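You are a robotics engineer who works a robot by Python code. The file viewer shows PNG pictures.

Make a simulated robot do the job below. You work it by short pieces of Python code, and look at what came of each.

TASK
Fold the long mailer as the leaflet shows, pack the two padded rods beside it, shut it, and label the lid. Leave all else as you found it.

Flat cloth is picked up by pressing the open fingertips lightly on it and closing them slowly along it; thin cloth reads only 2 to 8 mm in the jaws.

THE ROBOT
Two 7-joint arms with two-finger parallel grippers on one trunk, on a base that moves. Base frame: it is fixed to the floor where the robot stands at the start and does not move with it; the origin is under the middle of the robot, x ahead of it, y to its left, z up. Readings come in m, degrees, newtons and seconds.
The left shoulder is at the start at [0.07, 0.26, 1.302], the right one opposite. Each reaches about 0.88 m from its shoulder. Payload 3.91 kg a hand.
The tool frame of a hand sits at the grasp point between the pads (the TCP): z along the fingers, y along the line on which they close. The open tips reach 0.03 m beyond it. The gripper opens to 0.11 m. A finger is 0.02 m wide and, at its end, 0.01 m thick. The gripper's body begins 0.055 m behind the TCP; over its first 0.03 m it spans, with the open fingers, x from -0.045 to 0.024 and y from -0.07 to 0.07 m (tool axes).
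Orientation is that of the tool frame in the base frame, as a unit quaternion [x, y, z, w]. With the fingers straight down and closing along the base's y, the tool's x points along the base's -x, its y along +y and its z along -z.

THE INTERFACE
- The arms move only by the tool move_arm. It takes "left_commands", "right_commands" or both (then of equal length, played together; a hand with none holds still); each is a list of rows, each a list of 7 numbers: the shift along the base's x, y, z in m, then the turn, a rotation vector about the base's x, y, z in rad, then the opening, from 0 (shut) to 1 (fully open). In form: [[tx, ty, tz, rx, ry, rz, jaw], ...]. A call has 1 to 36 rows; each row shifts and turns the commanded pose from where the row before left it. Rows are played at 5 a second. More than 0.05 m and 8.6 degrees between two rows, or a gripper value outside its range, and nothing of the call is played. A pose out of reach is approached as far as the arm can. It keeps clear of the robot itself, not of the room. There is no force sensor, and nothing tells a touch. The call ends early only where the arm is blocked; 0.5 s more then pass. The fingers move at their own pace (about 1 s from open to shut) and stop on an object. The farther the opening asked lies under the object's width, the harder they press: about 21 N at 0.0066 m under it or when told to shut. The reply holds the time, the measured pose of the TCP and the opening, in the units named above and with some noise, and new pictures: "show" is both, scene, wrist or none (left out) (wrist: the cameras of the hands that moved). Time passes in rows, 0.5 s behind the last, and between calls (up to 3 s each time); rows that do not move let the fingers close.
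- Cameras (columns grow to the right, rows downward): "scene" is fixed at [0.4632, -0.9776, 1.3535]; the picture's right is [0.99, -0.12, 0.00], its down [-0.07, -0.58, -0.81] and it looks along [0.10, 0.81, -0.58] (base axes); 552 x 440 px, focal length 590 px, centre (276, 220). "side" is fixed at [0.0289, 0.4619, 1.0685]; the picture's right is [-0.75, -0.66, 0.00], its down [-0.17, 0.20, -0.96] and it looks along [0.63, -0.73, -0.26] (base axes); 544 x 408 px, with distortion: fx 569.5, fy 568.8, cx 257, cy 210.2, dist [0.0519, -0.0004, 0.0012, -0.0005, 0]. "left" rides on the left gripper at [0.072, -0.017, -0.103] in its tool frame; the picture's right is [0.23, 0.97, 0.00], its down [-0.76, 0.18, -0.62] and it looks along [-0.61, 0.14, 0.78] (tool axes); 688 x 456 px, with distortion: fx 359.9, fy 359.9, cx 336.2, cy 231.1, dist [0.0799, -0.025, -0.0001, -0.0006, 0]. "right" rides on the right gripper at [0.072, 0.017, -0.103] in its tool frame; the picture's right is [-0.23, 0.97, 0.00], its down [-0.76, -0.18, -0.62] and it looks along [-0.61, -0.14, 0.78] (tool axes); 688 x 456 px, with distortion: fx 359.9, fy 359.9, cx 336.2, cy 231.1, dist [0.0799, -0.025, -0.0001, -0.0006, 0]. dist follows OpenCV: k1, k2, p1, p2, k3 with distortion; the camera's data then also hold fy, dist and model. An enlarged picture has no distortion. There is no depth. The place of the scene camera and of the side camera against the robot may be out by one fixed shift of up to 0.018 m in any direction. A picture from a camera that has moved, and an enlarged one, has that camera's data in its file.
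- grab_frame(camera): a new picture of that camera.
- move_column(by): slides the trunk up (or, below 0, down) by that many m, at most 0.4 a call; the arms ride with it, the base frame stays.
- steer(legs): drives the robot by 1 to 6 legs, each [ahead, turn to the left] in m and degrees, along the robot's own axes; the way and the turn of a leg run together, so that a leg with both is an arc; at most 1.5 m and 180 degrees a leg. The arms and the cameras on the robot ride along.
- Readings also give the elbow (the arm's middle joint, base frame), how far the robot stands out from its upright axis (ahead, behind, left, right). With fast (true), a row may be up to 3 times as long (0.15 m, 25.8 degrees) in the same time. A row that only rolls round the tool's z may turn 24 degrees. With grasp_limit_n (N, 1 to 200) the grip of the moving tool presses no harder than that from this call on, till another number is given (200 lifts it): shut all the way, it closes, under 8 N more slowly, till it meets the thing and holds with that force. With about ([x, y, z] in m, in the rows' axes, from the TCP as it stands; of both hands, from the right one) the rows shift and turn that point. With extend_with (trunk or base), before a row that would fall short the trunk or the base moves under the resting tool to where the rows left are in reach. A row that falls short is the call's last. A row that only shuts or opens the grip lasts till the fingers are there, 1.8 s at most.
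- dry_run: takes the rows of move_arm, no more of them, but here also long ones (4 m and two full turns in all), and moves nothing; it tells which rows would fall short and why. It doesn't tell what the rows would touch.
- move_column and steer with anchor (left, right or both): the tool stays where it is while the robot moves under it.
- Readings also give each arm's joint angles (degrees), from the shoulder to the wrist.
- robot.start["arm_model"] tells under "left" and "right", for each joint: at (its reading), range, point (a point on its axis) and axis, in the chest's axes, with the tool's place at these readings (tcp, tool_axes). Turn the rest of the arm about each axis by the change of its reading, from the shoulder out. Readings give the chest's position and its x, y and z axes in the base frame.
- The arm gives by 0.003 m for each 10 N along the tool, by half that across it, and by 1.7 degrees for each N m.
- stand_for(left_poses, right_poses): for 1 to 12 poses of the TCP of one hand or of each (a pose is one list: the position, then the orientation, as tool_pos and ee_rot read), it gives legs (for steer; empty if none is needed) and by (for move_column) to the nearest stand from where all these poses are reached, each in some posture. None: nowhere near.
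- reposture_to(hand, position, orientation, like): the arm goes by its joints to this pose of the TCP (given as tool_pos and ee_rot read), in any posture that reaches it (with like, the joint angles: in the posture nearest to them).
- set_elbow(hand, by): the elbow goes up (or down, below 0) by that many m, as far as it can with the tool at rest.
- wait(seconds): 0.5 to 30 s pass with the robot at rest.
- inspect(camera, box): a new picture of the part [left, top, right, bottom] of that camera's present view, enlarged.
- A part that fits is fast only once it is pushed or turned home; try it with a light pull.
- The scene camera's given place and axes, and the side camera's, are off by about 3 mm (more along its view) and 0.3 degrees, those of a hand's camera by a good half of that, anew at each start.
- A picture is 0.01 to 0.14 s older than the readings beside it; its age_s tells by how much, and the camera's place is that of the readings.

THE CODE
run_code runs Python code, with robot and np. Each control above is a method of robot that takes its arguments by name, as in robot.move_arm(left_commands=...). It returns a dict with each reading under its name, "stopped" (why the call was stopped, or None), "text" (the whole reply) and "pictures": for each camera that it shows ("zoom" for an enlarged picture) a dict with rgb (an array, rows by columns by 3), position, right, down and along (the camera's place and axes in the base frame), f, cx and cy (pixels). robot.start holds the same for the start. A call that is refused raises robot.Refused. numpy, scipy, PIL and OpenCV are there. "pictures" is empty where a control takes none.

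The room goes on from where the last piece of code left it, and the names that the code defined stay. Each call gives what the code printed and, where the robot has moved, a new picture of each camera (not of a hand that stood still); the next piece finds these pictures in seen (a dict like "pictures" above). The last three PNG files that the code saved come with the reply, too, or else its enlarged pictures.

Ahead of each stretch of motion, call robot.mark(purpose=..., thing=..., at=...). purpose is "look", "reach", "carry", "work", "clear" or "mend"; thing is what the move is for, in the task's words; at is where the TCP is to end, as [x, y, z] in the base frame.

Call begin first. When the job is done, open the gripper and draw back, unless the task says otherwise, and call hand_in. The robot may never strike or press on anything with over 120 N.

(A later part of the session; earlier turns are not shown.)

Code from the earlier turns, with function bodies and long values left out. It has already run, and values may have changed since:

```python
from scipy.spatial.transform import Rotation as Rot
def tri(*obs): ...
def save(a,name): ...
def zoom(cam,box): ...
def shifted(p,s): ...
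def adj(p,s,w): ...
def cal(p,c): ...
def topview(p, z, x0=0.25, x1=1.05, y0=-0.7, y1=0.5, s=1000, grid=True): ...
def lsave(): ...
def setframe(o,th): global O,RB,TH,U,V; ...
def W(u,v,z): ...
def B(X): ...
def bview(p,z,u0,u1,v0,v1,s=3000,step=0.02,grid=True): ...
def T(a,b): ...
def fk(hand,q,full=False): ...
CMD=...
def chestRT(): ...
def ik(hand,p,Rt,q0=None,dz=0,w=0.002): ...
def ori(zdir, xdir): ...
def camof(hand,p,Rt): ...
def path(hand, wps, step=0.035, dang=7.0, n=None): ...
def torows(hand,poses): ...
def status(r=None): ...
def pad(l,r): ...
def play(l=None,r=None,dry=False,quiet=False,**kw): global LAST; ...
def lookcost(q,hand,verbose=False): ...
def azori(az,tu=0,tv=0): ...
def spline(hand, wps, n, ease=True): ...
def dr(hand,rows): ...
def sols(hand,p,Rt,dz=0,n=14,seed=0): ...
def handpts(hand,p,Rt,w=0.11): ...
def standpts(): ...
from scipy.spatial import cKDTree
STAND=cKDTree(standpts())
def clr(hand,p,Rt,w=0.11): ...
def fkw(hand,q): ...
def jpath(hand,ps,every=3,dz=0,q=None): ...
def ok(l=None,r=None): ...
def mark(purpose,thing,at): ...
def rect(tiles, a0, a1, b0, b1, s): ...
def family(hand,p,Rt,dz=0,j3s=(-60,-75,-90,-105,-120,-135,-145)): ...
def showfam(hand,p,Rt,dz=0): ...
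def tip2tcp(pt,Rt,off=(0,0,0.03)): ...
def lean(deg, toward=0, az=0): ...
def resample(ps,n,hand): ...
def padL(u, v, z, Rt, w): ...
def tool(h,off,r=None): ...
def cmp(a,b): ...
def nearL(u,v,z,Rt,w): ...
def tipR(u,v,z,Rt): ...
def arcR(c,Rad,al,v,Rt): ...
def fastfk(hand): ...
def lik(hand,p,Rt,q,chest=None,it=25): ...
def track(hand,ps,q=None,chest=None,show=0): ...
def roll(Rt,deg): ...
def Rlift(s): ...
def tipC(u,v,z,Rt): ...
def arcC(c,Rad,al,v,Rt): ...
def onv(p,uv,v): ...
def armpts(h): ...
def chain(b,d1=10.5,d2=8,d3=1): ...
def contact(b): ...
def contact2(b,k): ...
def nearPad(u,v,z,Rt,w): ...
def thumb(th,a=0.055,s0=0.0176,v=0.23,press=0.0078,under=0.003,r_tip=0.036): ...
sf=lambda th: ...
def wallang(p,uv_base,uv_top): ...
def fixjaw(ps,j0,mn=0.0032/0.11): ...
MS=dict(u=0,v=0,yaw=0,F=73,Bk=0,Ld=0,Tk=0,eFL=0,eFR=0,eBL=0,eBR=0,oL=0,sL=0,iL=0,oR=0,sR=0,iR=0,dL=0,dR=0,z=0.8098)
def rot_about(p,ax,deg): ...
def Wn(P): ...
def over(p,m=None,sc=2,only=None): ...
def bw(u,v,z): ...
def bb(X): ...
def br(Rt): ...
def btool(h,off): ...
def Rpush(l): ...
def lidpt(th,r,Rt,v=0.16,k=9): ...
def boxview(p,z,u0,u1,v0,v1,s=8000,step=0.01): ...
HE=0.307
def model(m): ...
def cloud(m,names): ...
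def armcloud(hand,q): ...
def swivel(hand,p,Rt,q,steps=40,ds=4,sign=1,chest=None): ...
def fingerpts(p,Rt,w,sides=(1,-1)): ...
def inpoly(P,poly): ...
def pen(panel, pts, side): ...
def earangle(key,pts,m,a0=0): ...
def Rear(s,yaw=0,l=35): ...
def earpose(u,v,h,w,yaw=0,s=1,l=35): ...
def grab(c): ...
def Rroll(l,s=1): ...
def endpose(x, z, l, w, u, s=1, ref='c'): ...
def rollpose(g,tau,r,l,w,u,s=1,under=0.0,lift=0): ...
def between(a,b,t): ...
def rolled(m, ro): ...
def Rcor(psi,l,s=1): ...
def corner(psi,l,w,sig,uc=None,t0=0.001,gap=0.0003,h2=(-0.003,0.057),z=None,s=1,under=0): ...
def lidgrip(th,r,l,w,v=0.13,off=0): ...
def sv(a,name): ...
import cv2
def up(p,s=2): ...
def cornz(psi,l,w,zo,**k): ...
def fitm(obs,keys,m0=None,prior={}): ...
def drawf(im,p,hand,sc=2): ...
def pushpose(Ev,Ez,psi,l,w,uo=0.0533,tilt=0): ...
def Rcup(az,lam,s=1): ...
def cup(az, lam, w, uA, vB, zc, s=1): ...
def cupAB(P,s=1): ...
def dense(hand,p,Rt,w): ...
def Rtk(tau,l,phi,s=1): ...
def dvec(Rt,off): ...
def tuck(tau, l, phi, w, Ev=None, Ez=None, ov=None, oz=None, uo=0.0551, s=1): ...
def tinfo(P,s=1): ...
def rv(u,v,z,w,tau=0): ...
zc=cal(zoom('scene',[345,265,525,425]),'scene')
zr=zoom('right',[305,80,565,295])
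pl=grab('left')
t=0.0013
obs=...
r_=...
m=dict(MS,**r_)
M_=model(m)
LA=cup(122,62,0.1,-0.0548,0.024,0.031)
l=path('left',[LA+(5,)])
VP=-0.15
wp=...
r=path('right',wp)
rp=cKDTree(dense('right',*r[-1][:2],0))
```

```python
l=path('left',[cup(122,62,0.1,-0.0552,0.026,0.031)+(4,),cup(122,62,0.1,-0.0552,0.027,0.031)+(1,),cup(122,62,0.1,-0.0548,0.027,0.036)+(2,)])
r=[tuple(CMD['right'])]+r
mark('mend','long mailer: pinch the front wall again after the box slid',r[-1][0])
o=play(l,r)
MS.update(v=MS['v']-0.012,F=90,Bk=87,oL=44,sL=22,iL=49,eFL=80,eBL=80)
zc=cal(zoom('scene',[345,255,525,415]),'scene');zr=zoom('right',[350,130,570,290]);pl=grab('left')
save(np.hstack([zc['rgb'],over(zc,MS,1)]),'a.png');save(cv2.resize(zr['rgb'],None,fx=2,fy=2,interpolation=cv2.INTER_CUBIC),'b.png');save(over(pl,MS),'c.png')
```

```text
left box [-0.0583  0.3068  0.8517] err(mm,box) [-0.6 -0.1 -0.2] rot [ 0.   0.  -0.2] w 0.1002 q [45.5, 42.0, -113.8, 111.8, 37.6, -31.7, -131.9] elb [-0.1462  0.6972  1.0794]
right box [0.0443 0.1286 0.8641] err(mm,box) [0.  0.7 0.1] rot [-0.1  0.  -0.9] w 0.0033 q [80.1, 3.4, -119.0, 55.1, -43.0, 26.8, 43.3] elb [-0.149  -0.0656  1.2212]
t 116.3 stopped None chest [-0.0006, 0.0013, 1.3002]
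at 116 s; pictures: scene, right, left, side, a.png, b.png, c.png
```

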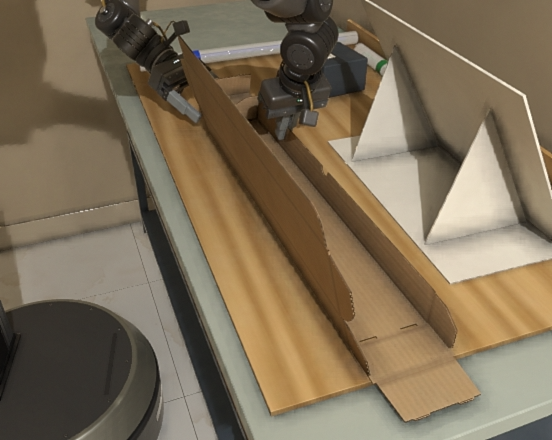

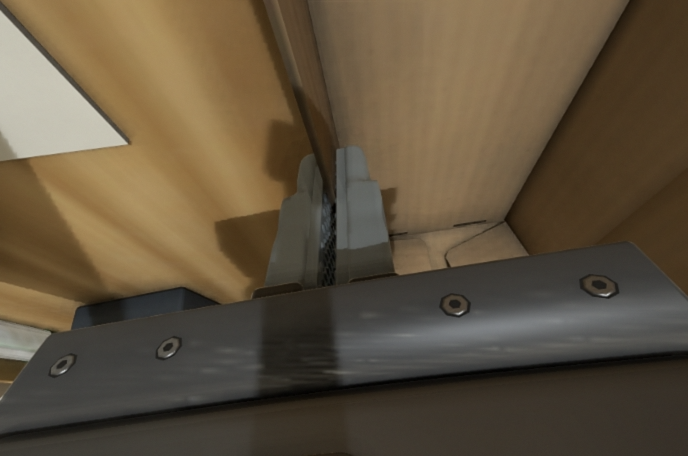

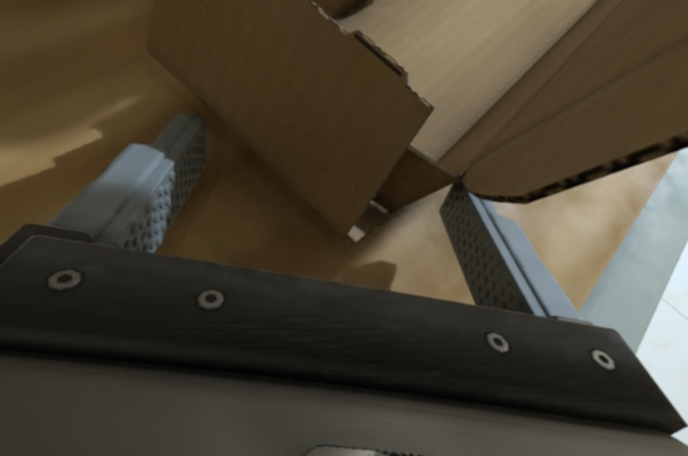

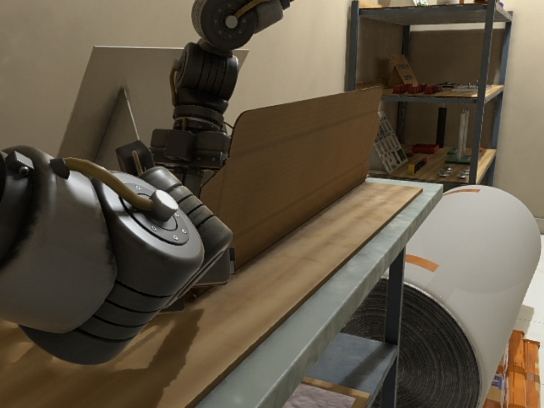

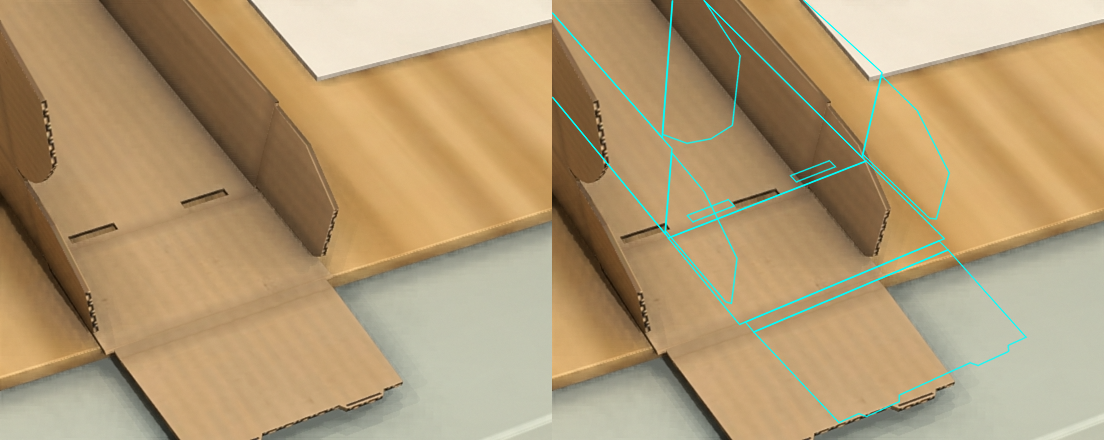

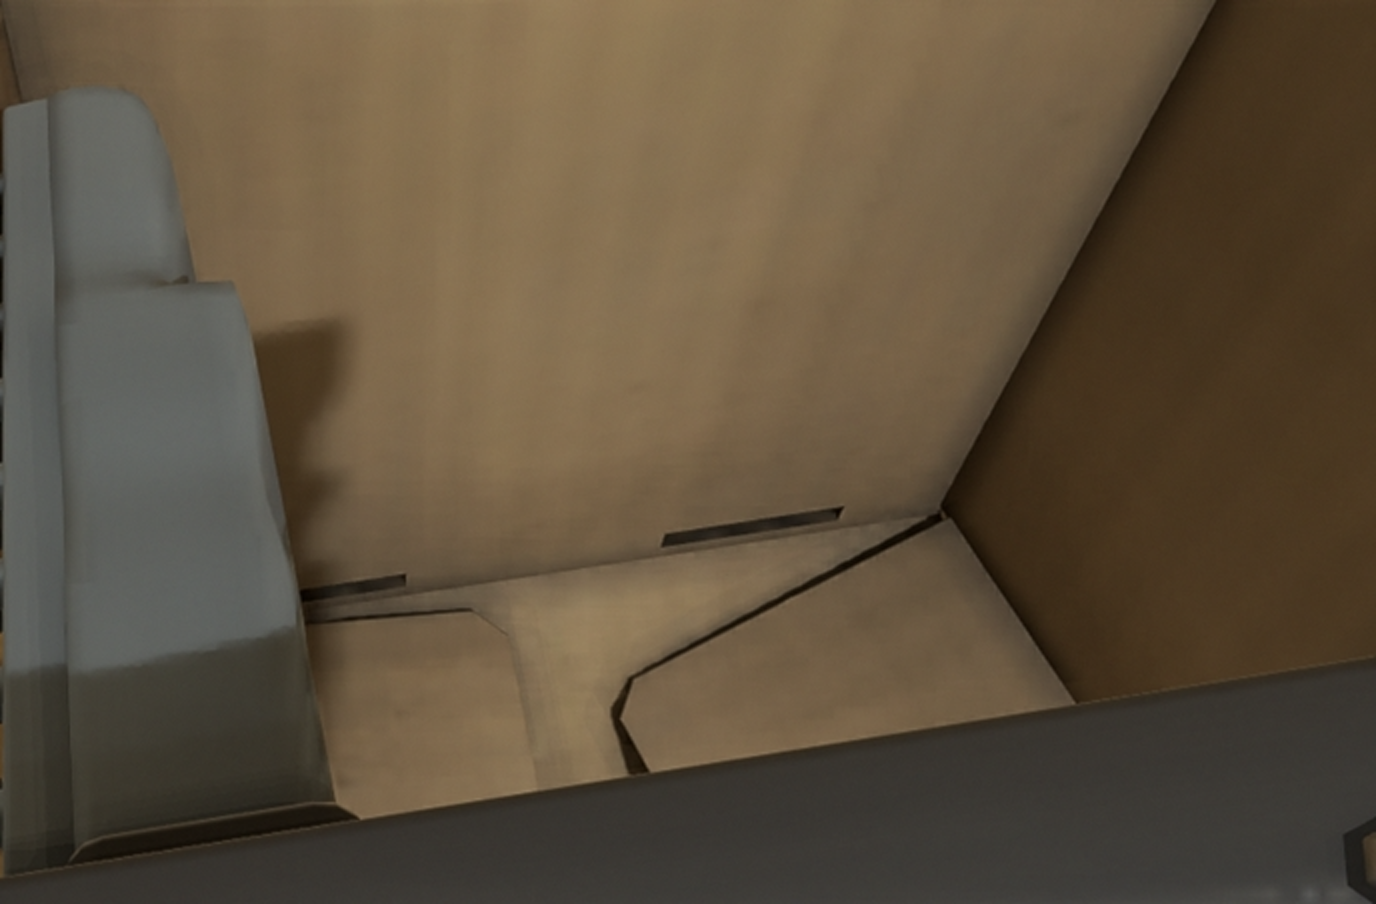

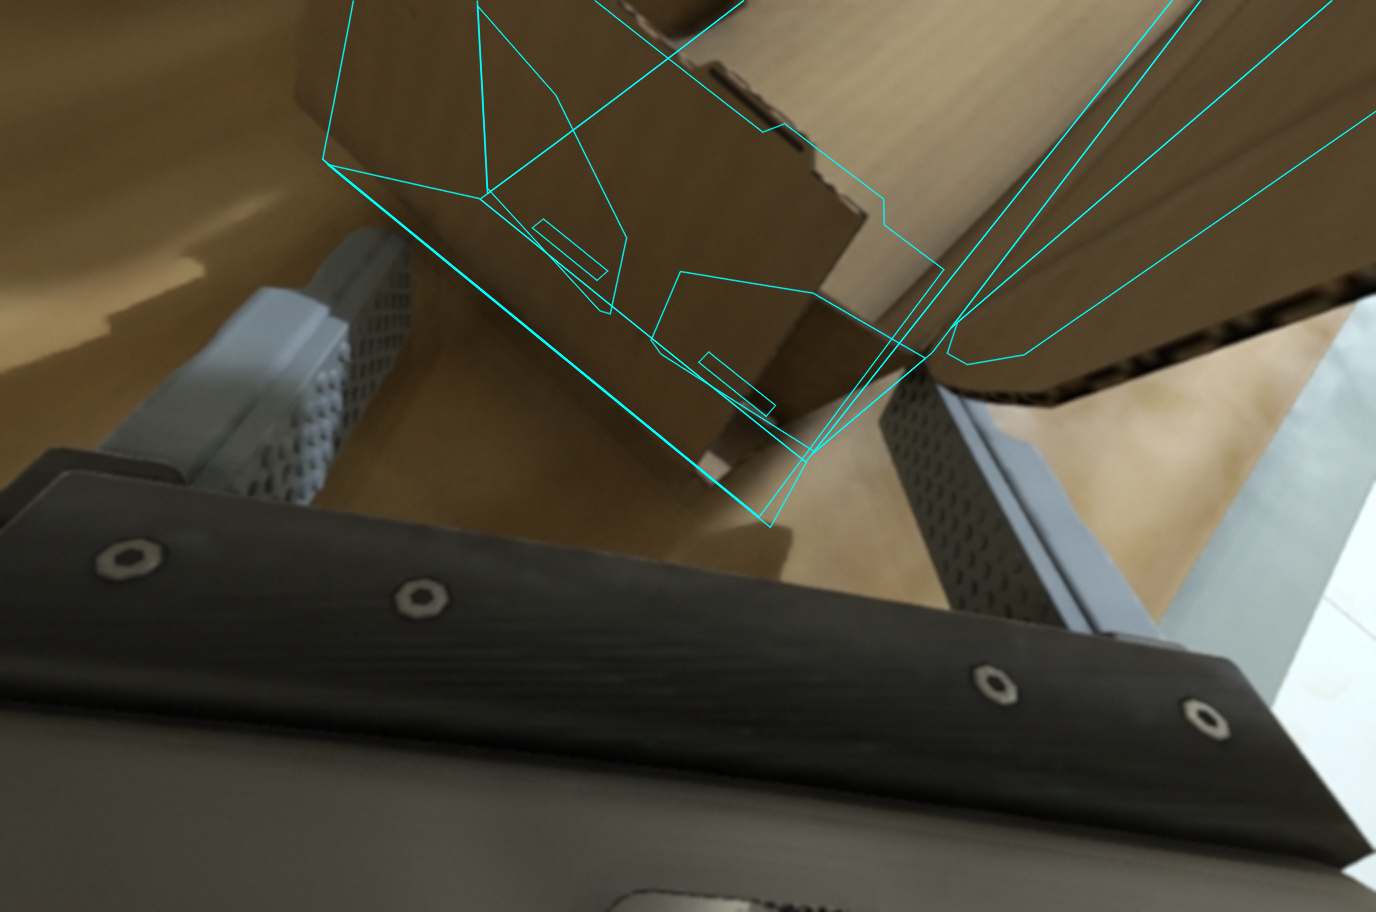

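```python
t=0.0013
zl=zoom('left',[320,80,500,260]);save(cv2.resize(drawf(zl['rgb'].copy(),zl,'left',1),None,fx=2,fy=2,interpolation=cv2.INTER_CUBIC),'a.png')
obs=[(zc,(181,203),'slotR1',0,t),(zc,(225,189),'slotR1',1,t),(zc,(229,195),'slotR1',2,t),(zc,(185,209),'slotR1',3,t),(zc,(114,223),'slotR-1',0,t),(zc,(68,237),'slotR-1',1,t),(zc,(403,381),'iR',2,t),(zc,(277,101),'F',1),(zc,(27,181),'Bk',0),
(zr,(332,267),'slotL-1',0,t),(zr,(422,253),'slotL-1',1,t),(zr,(203,287),'slotL1',0,t),
(pl,(356,242),'oL',3),(pl,(147,48),'oL',2),(pl,(434,107),'iL',11),(pl,(458,178),'Bk',3),(pl,(389,211),'oL',0)]
r_=fitm(obs,['u','v','z','yaw','roll','pitch','F','Bk','oL','iL'],dict(MS,roll=0,pitch=0),prior=dict(z=0.3,roll=0.3,pitch=0.3))
m=dict(MS,**r_);M_=model(m)
print('corner',np.round(bb(Wn(M_['bot'][2])[0])-[0,HE,0.8098],4),'back',np.round(bb(Wn(M_['bot'][3])[0])-[0,HE,0.8098],4),cupAB(CMD['left']))
```

```text
{'u': -0.0041, 'v': -0.0395, 'z': 0.811, 'yaw': 2.0237, 'roll': -0.4162, 'pitch': -0.1745, 'F': 88.8546, 'Bk': 77.1181, 'oL': 41.8314, 'iL': 53.9983} res [0.4 0.4 0.2 0.6 0.2 0.4 0.4 0.7 0.9 0.6 1.2 1.2 0.7 2.9 0.6 1.5 2.3]
corner [ 0.0644 -0.0097  0.0007] back [-0.0429 -0.0015 -0.0001] [-0.0535 -0.0141  0.036   0.0313  0.0389  0.036 ]
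at 116 s; pictures: a.png
```

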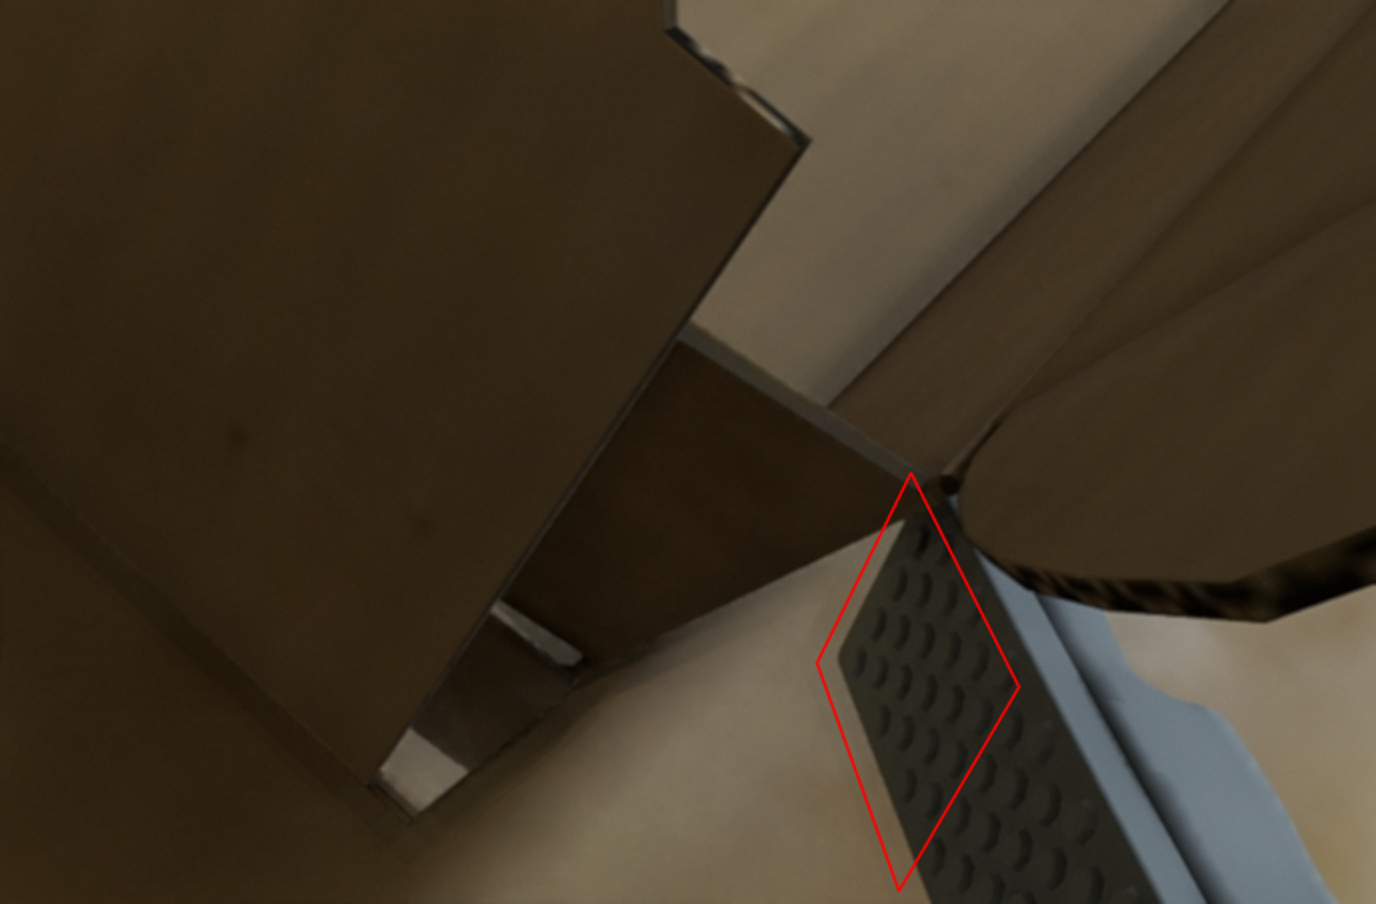

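```python
MS.update(u=-0.0041,v=-0.0395,yaw=2.02,F=89,Bk=77,oL=42,iL=54)
print(cupAB(CMD['left']),np.round(bb(CMD['right'][0]+CMD['right'][1].apply([0,0,0.03]))-[0,HE,0.8098],4))
def Ry(y,lam,s=1):
    # y: direction from finger A to finger B (box frame); lam: lean of the fingers from the vertical, pointing inboard
    y=np.array(y,float);y/=np.linalg.norm(y);c=-np.cos(np.radians(lam));h=np.hypot(y[0],y[1]);e=y[:2]/h;n=np.array([e[1],-e[0]])
    a=-c*y[2]/h;b=np.sqrt(max(0,1-c*c-a*a));z=np.r_[a*e+b*n,c];yt=-y
    return br(RB*Rot.from_matrix(np.stack([np.cross(yt,z),yt,z],1)))
def poseB(Rt,w,uB,vB,zB):
    c=dvec(Rt,[0.009,-w/2,0.03]);vm=min(dvec(Rt,[x,-w/2-y,z])[1] for x in(-0.009,0.009) for y,z in((0,0.03),(0.006,0.03),(0,0.0)))
    return (bw(uB-c[0],HE+vB-vm,0.8098+zB-c[2]),Rt,w/0.11)
def pose2(A,Bp,lam):
    d=np.array(Bp)-A;return poseB(Ry(d,lam),np.linalg.norm(d),*Bp)
def AB(P):
    p,Rt,j=P;return np.round(np.array([bb(p+Rt.apply([0.009,k*j*0.055,0.03]))-[0,HE,0.8098] for k in(1,-1)]).ravel()*1000,1)
print(AB(CMD['left']))
seq=[((-0.0625,-0.016,0.036),(0.021,0.036,0.036)),((-0.0605,-0.018,0.036),(0.025,0.027,0.038)),((-0.0585,-0.020,0.036),(0.028,0.018,0.040)),((-0.0565,-0.022,0.036),(0.031,0.010,0.042)),((-0.055,-0.023,0.036),(0.033,0.003,0.0435)),((-0.053,-0.024,0.036),(0.034,-0.001,0.044)),((-0.0525,-0.025,0.036),(0.034,-0.005,0.044)),((-0.0525,-0.026,0.036),(0.034,-0.009,0.044))]
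l=[pose2(np.array(a),b,62) for a,b in seq]
print([round(P[2]*0.11,4) for P in l])
cl90=cloud(dict(MS,Bk=92),['Ld','Tk','dL']);rp=cKDTree(dense('right',*CMD['right'][:2],0))
for P in l: D=dense('left',P[0],P[1],0);print(AB(P),'lid',round(cl90.query(D)[0].min(),3),'R',round(rp.query(D)[0].min(),3),'minz',round(D[:,2].min()-0.8085,3))
print(ok(l));print(track('left',l,show=3)[:3])
```

```text
[-0.0634 -0.0133  0.036   0.0171  0.046   0.036 ] [ 0.0533 -0.1288  0.027 ]
[-63.4 -13.3  36.   17.1  46.   36. ]
[np.float64(0.0984), np.float64(0.0966), np.float64(0.0946), np.float64(0.0934), np.float64(0.0921), np.float64(0.0903), np.float64(0.0891), np.float64(0.0885)]
[-62.5 -16.   36.   21.   36.   36. ] lid 0.032 R 0.204 minz 0.03
[-60.5 -18.   36.   25.   27.   38. ] lid 0.027 R 0.203 minz 0.03
[-58.5 -20.   36.   28.   18.   40. ] lid 0.022 R 0.201 minz 0.031
[-56.5 -22.   36.   31.   10.   42. ] lid 0.018 R 0.196 minz 0.031
[-55.  -23.   36.   33.    3.   43.5] lid 0.015 R 0.191 minz 0.031
[-53. -24.  36.  34.  -1.  44.] lid 0.013 R 0.188 minz 0.032
[-52.5 -25.   36.   34.   -5.   44. ] lid 0.012 R 0.185 minz 0.032
[-52.5 -26.   36.   34.   -9.   44. ] lid 0.011 R 0.182 minz 0.032
8 rows: every row is in reach
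True
1 [  49.   42. -115.  110.   32.  -28. -129.] 0.0 elb [-0.14  0.7   1.09] stand 0.288
4 [  55.   42. -117.  106.   23.  -18. -127.] 0.0 elb [-0.11  0.7   1.12] stand 0.26
7 [  59.   41. -118.  102.   18.  -11. -127.] 0.0 elb [-0.1   0.69  1.13] stand 0.244
8 [  60.   41. -118.  101.   17.   -8. -127.] 0.0 elb [-0.1   0.68  1.13] stand 0.24
(np.float64(8.151621750417766e-06), np.float64(28.94648236845316), np.float64(5.214684734352815))
at 116 s; pictures: scene, side
```

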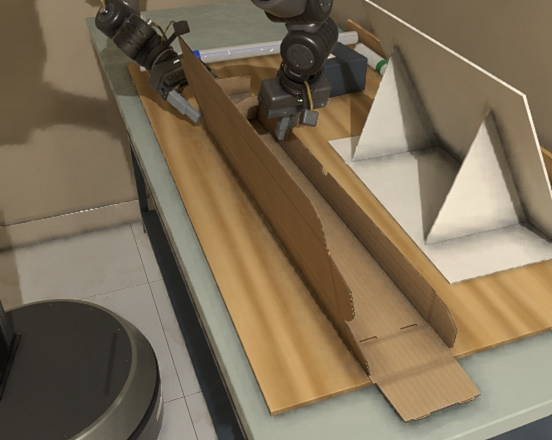

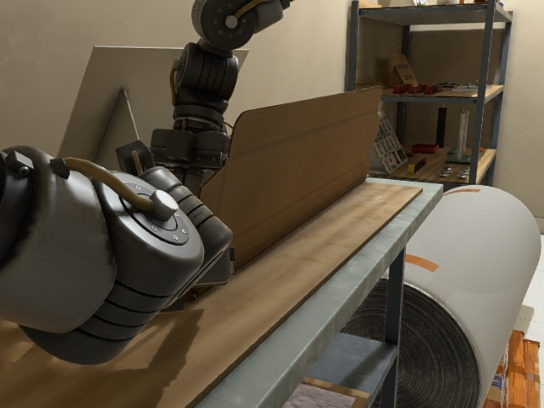

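```python
def pose2w(A,vB,zB,w,lam):
    uB=A[0]+np.sqrt(w*w-(vB-A[1])**2-(zB-A[2])**2);return pose2(np.array(A),(uB,vB,zB),lam)
wl=[0.1,0.096,0.096,0.092,0.092,0.092,0.092,0.092]
l=[pose2w(a,b[1],b[2],w,lam) for (a,b),w,lam in zip(seq,wl,np.linspace(62.5,65,8))]
l=[(p,R,round(w/0.11,6)) for (p,R,j),w in zip(l,wl)]
for P in l: print(AB(P))
assert ok(l)
mark('work','long mailer: stand the back wall up and press the left end wall on the ears',l[-1][0])
o=play(l)
MS.update(Bk=90,oL=90,eFL=90,eBL=90)
zc=cal(zoom('scene',[335,265,515,425]),'scene');zr=zoom('right',[350,130,570,290]);pl=grab('left')
save(np.hstack([zc['rgb'],over(zc,MS,1)]),'a.png');save(cv2.resize(zr['rgb'],None,fx=2,fy=2,interpolation=cv2.INTER_CUBIC),'b.png');save(over(pl,MS),'c.png')
```

```text
[-62.5 -16.   36.   22.9  36.   36. ]
[-60.5 -18.   36.   24.3  27.   38. ]
[-58.5 -20.   36.   29.6  18.   40. ]
[-56.5 -22.   36.   29.5  10.   42. ]
[-55.  -23.   36.   32.9   3.   43.5]
[-53.  -24.   36.   35.7  -1.   44. ]
[-52.5 -25.   36.   36.9  -5.   44. ]
[-52.5 -26.   36.   37.6  -9.   44. ]
8 rows: every row is in reach
left box [-0.0304  0.2846  0.8547] err(mm,box) [-1.4  4.9  0.3] rot [0.1 0.1 0.7] w 0.0917 q [56.9, 41.5, -116.9, 99.9, 20.1, -4.6, -128.2] elb [-0.1075  0.6892  1.1248]
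right box [0.0449 0.1215 0.8639] err(mm,box) [ 0.7 -6.4 -0.1] rot [-0.5 -0.4 -1.5] w 0.0028 q [80.2, 4.0, -118.9, 55.5, -42.9, 26.3, 43.3] elb [-0.1494 -0.0671  1.2223]
t 118.2 stopped None chest [-0.0006, 0.0011, 1.3002]
at 118 s; pictures: scene, right, left, side, a.png, b.png, c.png
```

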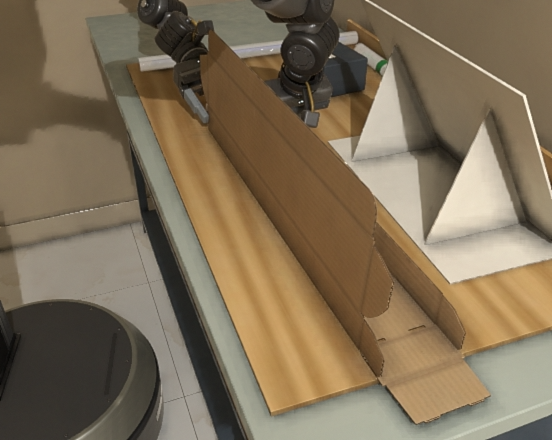

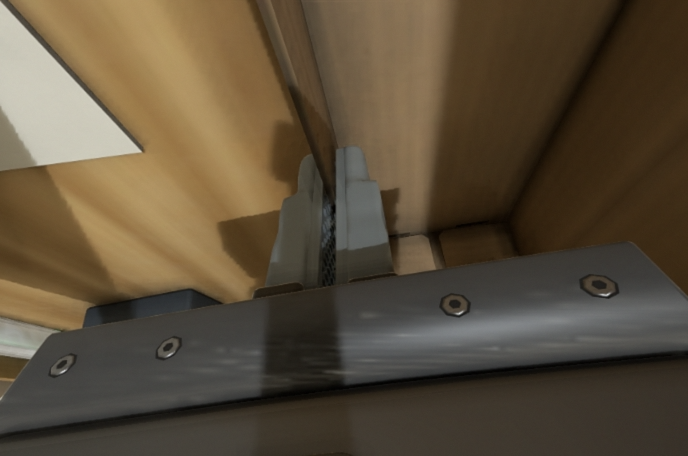

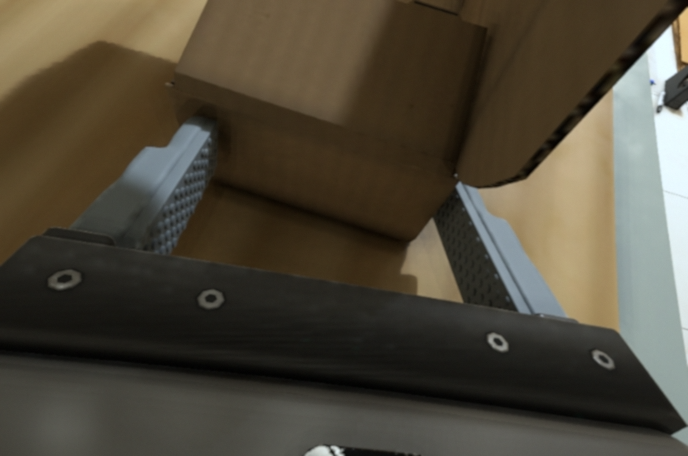

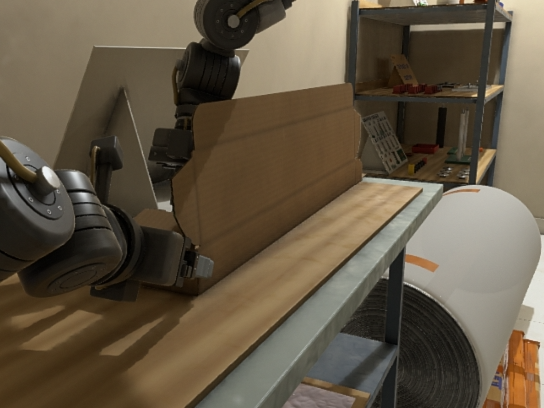

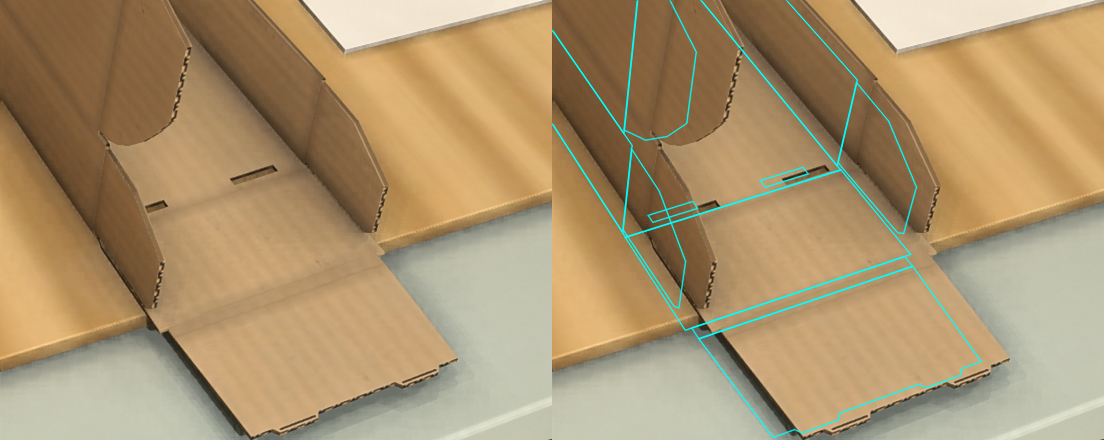

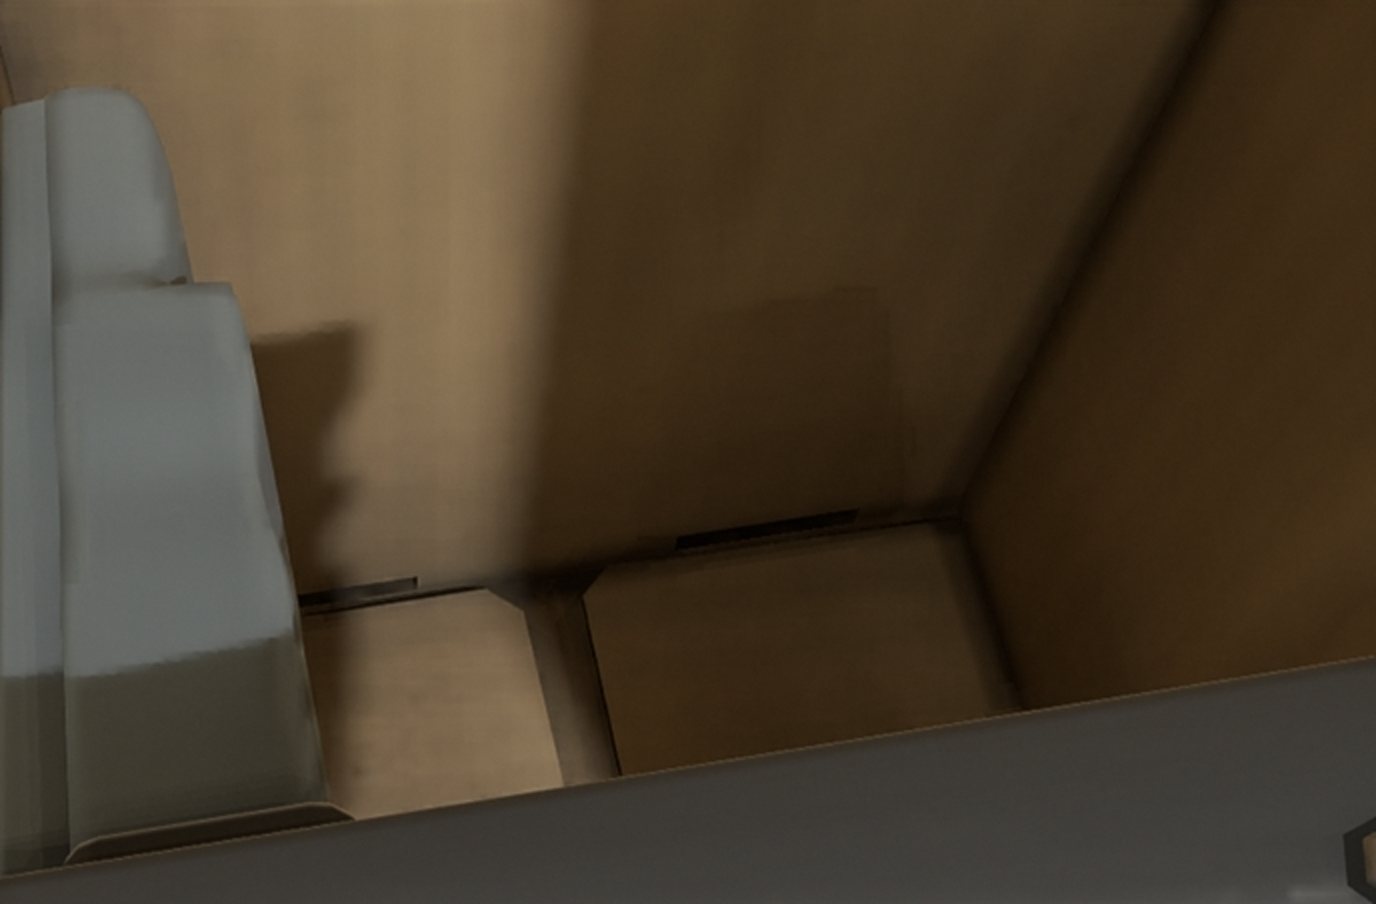

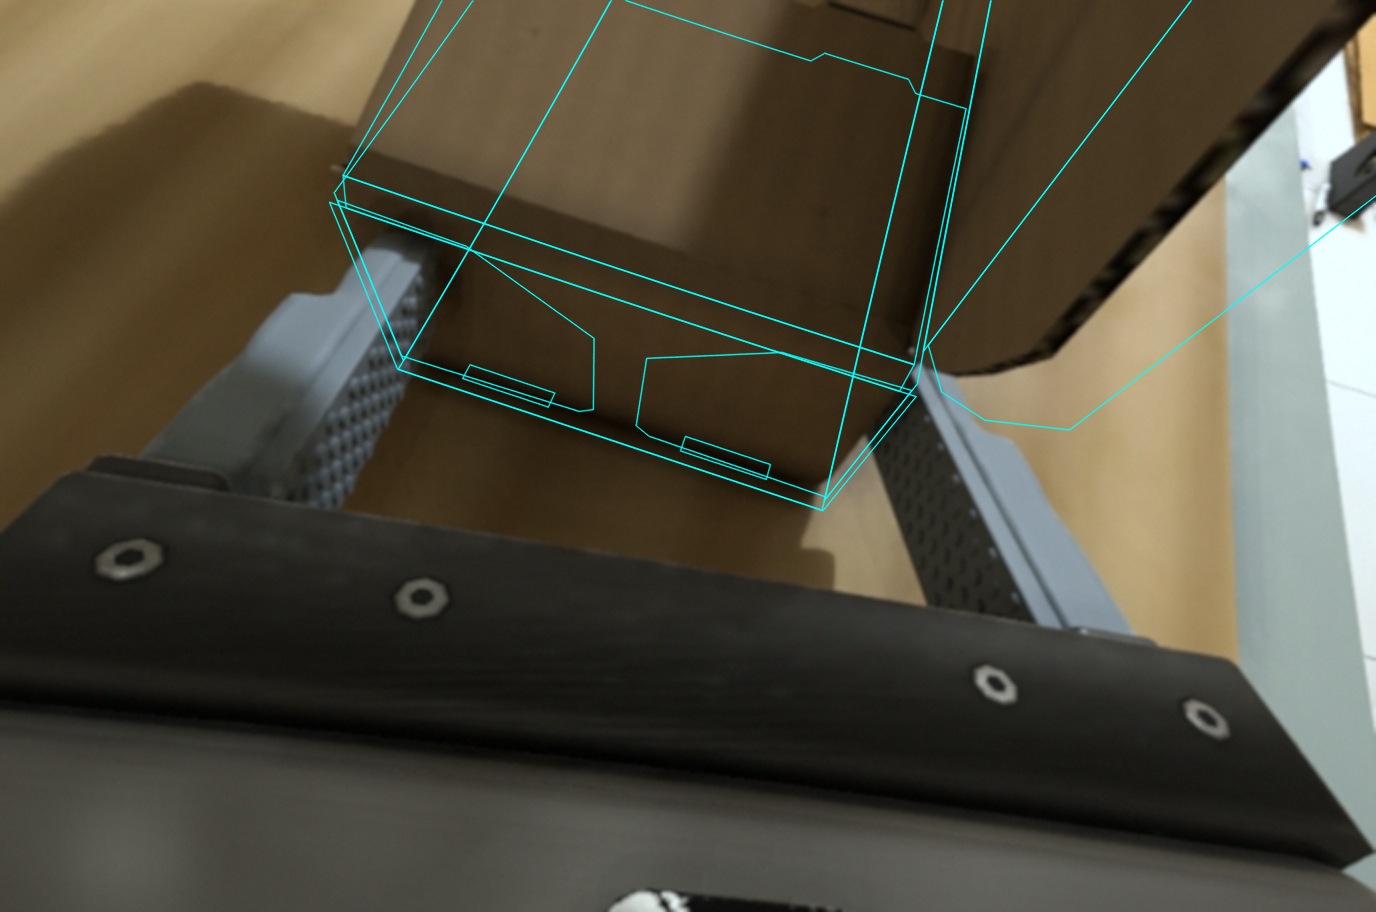

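```python
B0=(0.0376,-0.009,0.044)
keys=[((0.997,0.05,0.06),65,0.096),((0.995,-0.08,0.0),64,0.096),((0.985,-0.11,-0.12),63,0.08),((0.955,-0.11,-0.27),62,0.068),((0.905,-0.06,-0.42),60,0.06),((0.81,0.05,-0.58),57,0.06),((0.66,0.22,-0.70),54,0.06),((0.46,0.44,-0.75),50,0.06),((0.22,0.64,-0.72),46,0.056)]
KR=[CMD['left'][1]]+[Ry(y,lam) for y,lam,w in keys]+[Rroll(40)];KW=[0.092]+[k[2] for k in keys]+[0.056]
def rollpath(KR,KW,KB,mx=8.2):
    from scipy.spatial.transform import Slerp
    d=np.r_[0,np.cumsum([np.degrees((KR[i+1]*KR[i].inv()).magnitude()) for i in range(len(KR)-1)])];n=int(np.ceil(d[-1]/mx));f=Slerp(d,Rot.concatenate(KR));out=[];wl=KW[0];KB=np.array(KB)
    for x in np.linspace(0,d[-1],n+1)[1:]:
        w=np.interp(x,d,KW);wl=w if abs(w-wl)>=0.0032 else wl
        out.append(poseB(f(min(x,d[-1])),wl,*[np.interp(x,d,KB[:,k]) for k in range(3)]))
    return out
l=rollpath(KR,KW,[B0]*len(KR))
mc=dict(MS,v=MS['v']-0.0103,Bk=91,oL=90,sL=22,iL=50);cf=cloud(mc,['oL','sL','iL']);cd=cloud(mc,['Ld','Tk','dL','Bk'])
rp=cKDTree(dense('right',CMD['right'][0]-0.011*V,CMD['right'][1],0))
for P in l:
    D=dense('left',P[0],P[1],0);fa=fingerpts(P[0],P[1],P[2]*0.11,sides=(1,));T=np.array([B(x) for x in D]);nd=T[(T[:,0]>0.135)&(T[:,1]>0.3)]
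    print(AB(P),round(P[2]*0.11,3),'A-flap',round(cf.query(fa)[0].min(),3),'A-lid',round(cd.query(fa)[0].min(),3),'body-lid',round(cd.query(D)[0].min(),3),'R',round(rp.query(D)[0].min(),3),'minz',round(D[:,2].min()-0.8085,3),'disp',round(nd[:,2].min(),3) if len(nd) else None)
print(ok(l));print(track('left',l,show=3)[:3])
```

```text
[-58.1 -14.   38.2  37.6  -9.   44. ] 0.096 A-flap 0.003 A-lid 0.004 body-lid 0.034 R 0.198 minz 0.028 disp None
[-58.1  -1.6  43.7  37.6  -8.6  44. ] 0.096 A-flap 0.009 A-lid 0.012 body-lid 0.044 R 0.194 minz 0.034 disp None
[-41.1   0.5  53.8  37.6  -8.3  44. ] 0.08 A-flap 0.011 A-lid 0.011 body-lid 0.046 R 0.19 minz 0.038 disp None
[-29.   -0.7  61.6  37.6  -8.3  44. ] 0.069 A-flap 0.012 A-lid 0.016 body-lid 0.045 R 0.189 minz 0.042 disp None
[-20.2  -3.7  67.4  37.6  -8.5  44. ] 0.063 A-flap 0.013 A-lid 0.023 body-lid 0.043 R 0.185 minz 0.045 disp None
[-17.2  -7.4  74.1  37.6  -8.9  44. ] 0.063 A-flap 0.014 A-lid 0.022 body-lid 0.045 R 0.177 minz 0.046 disp None
[-13.5 -11.7  79.8  37.6  -9.   44. ] 0.063 A-flap 0.017 A-lid 0.024 body-lid 0.047 R 0.17 minz 0.048 disp None
[ -9.4 -17.   84.4  37.6  -9.   44. ] 0.063 A-flap 0.019 A-lid 0.027 body-lid 0.047 R 0.165 minz 0.051 disp None
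[ -4.6 -22.5  88.1  37.6  -9.   44. ] 0.063 A-flap 0.023 A-lid 0.031 body-lid 0.046 R 0.162 minz 0.054 disp 0.97
[  0.3 -28.3  90.3  37.6  -9.   44. ] 0.063 A-flap 0.025 A-lid 0.036 body-lid 0.051 R 0.152 minz 0.059 disp 0.95
[  5.5 -34.   91.5  37.6  -9.   44. ] 0.063 A-flap 0.025 A-lid 0.041 body-lid 0.061 R 0.14 minz 0.065 disp 0.942
[ 10.5 -39.4  91.4  37.6  -9.   44. ] 0.063 A-flap 0.024 A-lid 0.045 body-lid 0.064 R 0.131 minz 0.069 disp 0.938
[ 17.1 -41.5  87.4  37.6  -9.   44. ] 0.058 A-flap 0.019 A-lid 0.051 body-lid 0.058 R 0.129 minz 0.07 disp 0.934
[ 22.3 -45.2  86.6  37.6  -9.   44. ] 0.058 A-flap 0.017 A-lid 0.056 body-lid 0.05 R 0.127 minz 0.072 disp 0.94
[ 27.3 -48.5  85.2  37.6  -9.   44. ] 0.058 A-flap 0.015 A-lid 0.061 body-lid 0.044 R 0.123 minz 0.076 disp 0.95
[ 32.3 -51.3  83.3  37.6  -9.   44. ] 0.058 A-flap 0.012 A-lid 0.066 body-lid 0.039 R 0.119 minz 0.08 disp None
[ 37.6 -53.4  81.3  37.6  -9.   44. ] 0.058 A-flap 0.01 A-lid 0.07 body-lid 0.035 R 0.116 minz 0.084 disp None
17 rows: every row is in reach
True
1 [  61.   41. -118.   96.   15.    6. -126.] 0.0 elb [-0.1   0.69  1.14] stand 0.237
4 [  69.   37. -119.   85.    1.   29. -109.] 0.0 elb [-0.07  0.66  1.17] stand 0.236
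7 [  73.   34. -117.   81.  -12.   34.  -88.] 0.0 elb [-0.05  0.64  1.19] stand 0.197
10 [  76.   29. -115.   77.  -24.   38.  -68.] 0.0 elb [-0.04  0.61  1.21] stand 0.171
13 [  75.   30. -110.   79.  -30.   31.  -50.] 0.0 elb [-0.04  0.61  1.2 ] stand 0.182
16 [  72.   34. -104.   93.  -29.    5.  -29.] 0.0 elb [-0.05  0.64  1.19] stand 0.193
17 [  72.   34. -103.   96.  -30.   -4.  -22.] 0.0 elb [-0.05  0.64  1.19] stand 0.19
(np.float64(2.7240609320485523e-05), np.float64(27.514668893703856), np.float64(10.917505463768968))
at 118 s; pictures: scene, side
```

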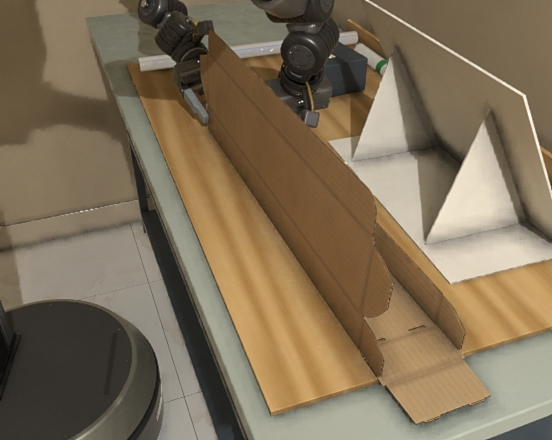

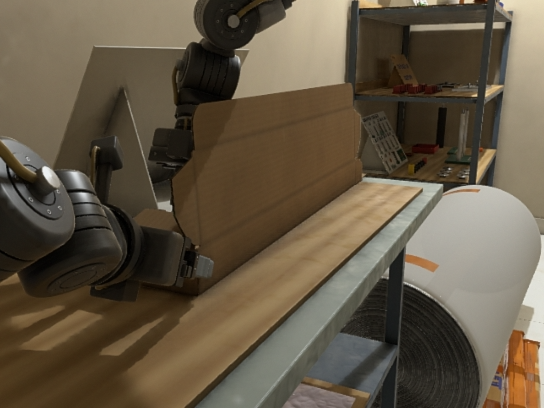

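```python
zc0=zc
mark('work','long mailer: roll the left inner wall over, keeping the end wall pressed',l[-1][0])
o=play(l[:1]);rest=l[1:]
zc=cal(zoom('scene',[335,265,515,425]),'scene');pl=grab('left')
save(np.hstack([zc0['rgb'],zc['rgb']]),'a.png')
```

```text
left box [-0.0293  0.2907  0.8545] err(mm,box) [-1.6  4.4 -0.9] rot [ 0.4 -0.1  0.8] w 0.0953 q [61.1, 41.3, -120.0, 96.4, 16.6, 5.3, -126.2] elb [-0.0958  0.6855  1.141 ]
right box [0.0459 0.1214 0.8646] err(mm,box) [ 1.7 -6.5  0.6] rot [-0.5 -0.3 -1.5] w 0.0028 q [80.2, 3.9, -119.0, 55.5, -43.0, 26.2, 43.3] elb [-0.1494 -0.0671  1.2223]
t 119.0 stopped None chest [0.001, 0.0001, 1.3002]
at 119 s; pictures: scene, left, side, a.png
```

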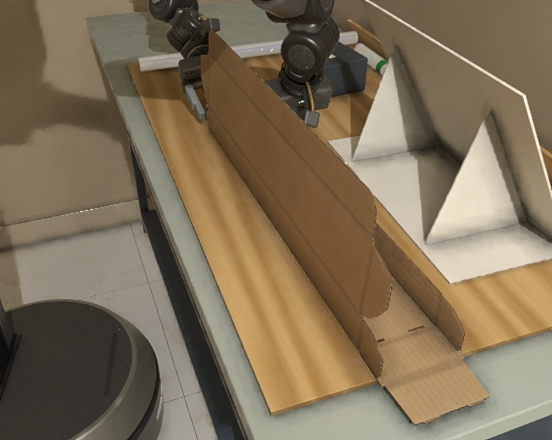

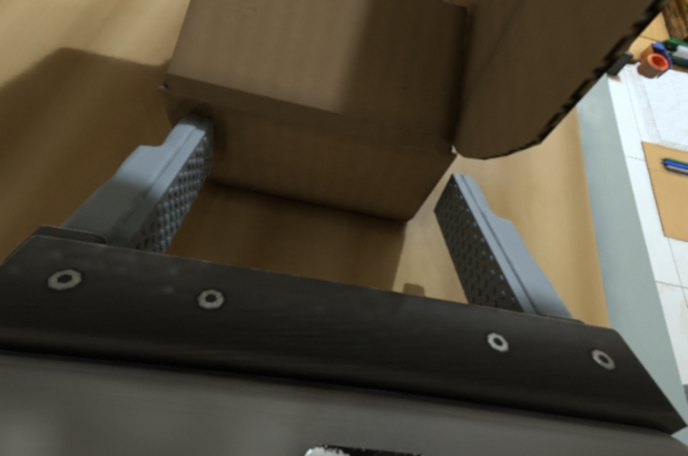

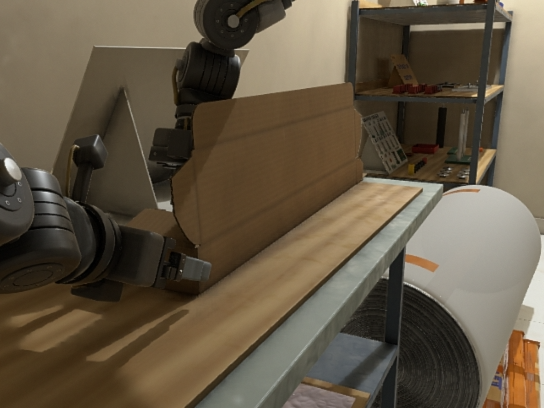

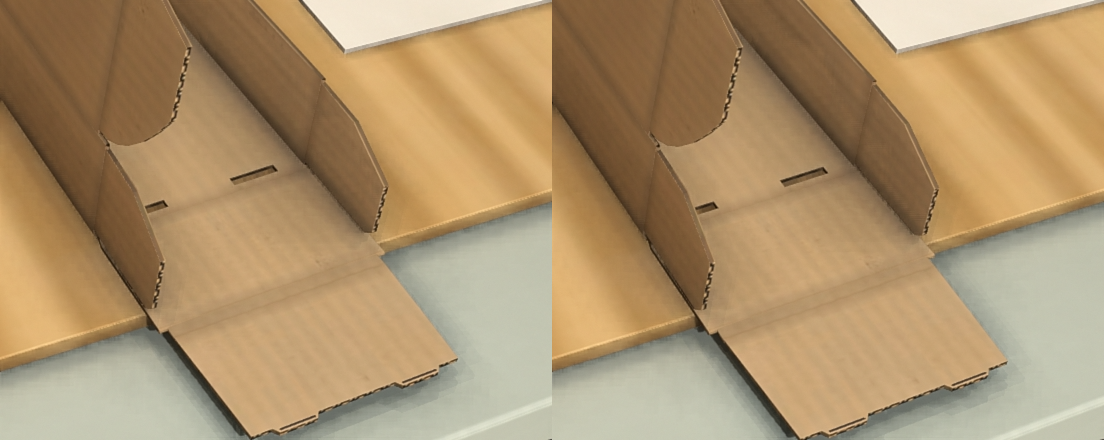

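```python
more=[poseB(Rroll(a),w,0.0376,-0.009,z) for a,w,z in((32,0.053,0.044),(24,0.049,0.044),(16,0.045,0.044),(8,0.045,0.043),(1,0.041,0.040))]
l=rest+more
for P in more: D=dense('left',P[0],P[1],0);print(AB(P),'body-lid',round(cd.query(D)[0].min(),3),'R',round(rp.query(D)[0].min(),3))
assert ok(l);print(track('left',l,show=7)[:3])
o=play(l)
zc=cal(zoom('scene',[335,265,515,425]),'scene');zs=cal(zoom('side',[60,190,260,340]),'side')
save(np.hstack([zc0['rgb'],zc['rgb']]),'a.png');save(cv2.resize(zs['rgb'],None,fx=2,fy=2,interpolation=cv2.INTER_CUBIC),'b.png')
```

```text
[ 37.6 -53.9  72.1  37.6  -9.   44. ] body-lid 0.035 R 0.099
[ 37.6 -53.8  63.9  37.6  -9.   44. ] body-lid 0.035 R 0.083
[ 37.6 -52.3  56.4  37.6  -9.   44. ] body-lid 0.035 R 0.067
[ 37.6 -53.6  49.3  37.6  -9.   43. ] body-lid 0.034 R 0.049
[ 37.6 -50.   40.7  37.6  -9.   40. ] body-lid 0.032 R 0.037
21 rows: every row is in reach
1 [  65.   40. -121.   92.   11.   16. -123.] 0.0 elb [-0.08  0.68  1.16] stand 0.236
8 [  76.   32. -117.   80.  -18.   36.  -74.] 0.0 elb [-0.04  0.62  1.2 ] stand 0.179
15 [  73.   34. -106.   93.  -27.    5.  -29.] 0.0 elb [-0.05  0.63  1.2 ] stand 0.193
21 [  84.    7. -114.   79.  -64.   -2.   -2.] 0.0 elb [-0.03  0.45  1.25] stand 0.141
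(np.float64(3.2713211510077034e-05), np.float64(19.93884087324483), np.float64(10.846569808117085))
left box [0.015  0.2433 0.8836] err(mm,box) [0.3 4.  3.4] rot [0.8 0.2 0.2] w 0.0434 q [83.8, 6.4, -113.6, 78.4, -64.9, -1.2, -1.9] elb [-0.0258  0.4475  1.2487]
right box [0.043  0.1226 0.8647] err(mm,box) [-1.2 -5.3  0.7] rot [-0.7  0.1 -0.3] w 0.0026 q [80.2, 3.5, -119.5, 54.8, -43.2, 27.2, 42.6] elb [-0.1503 -0.0638  1.2258]
t 123.7 stopped None chest [-0.0001, 0.0005, 1.3018]
at 124 s; pictures: scene, left, side, a.png, b.png
```

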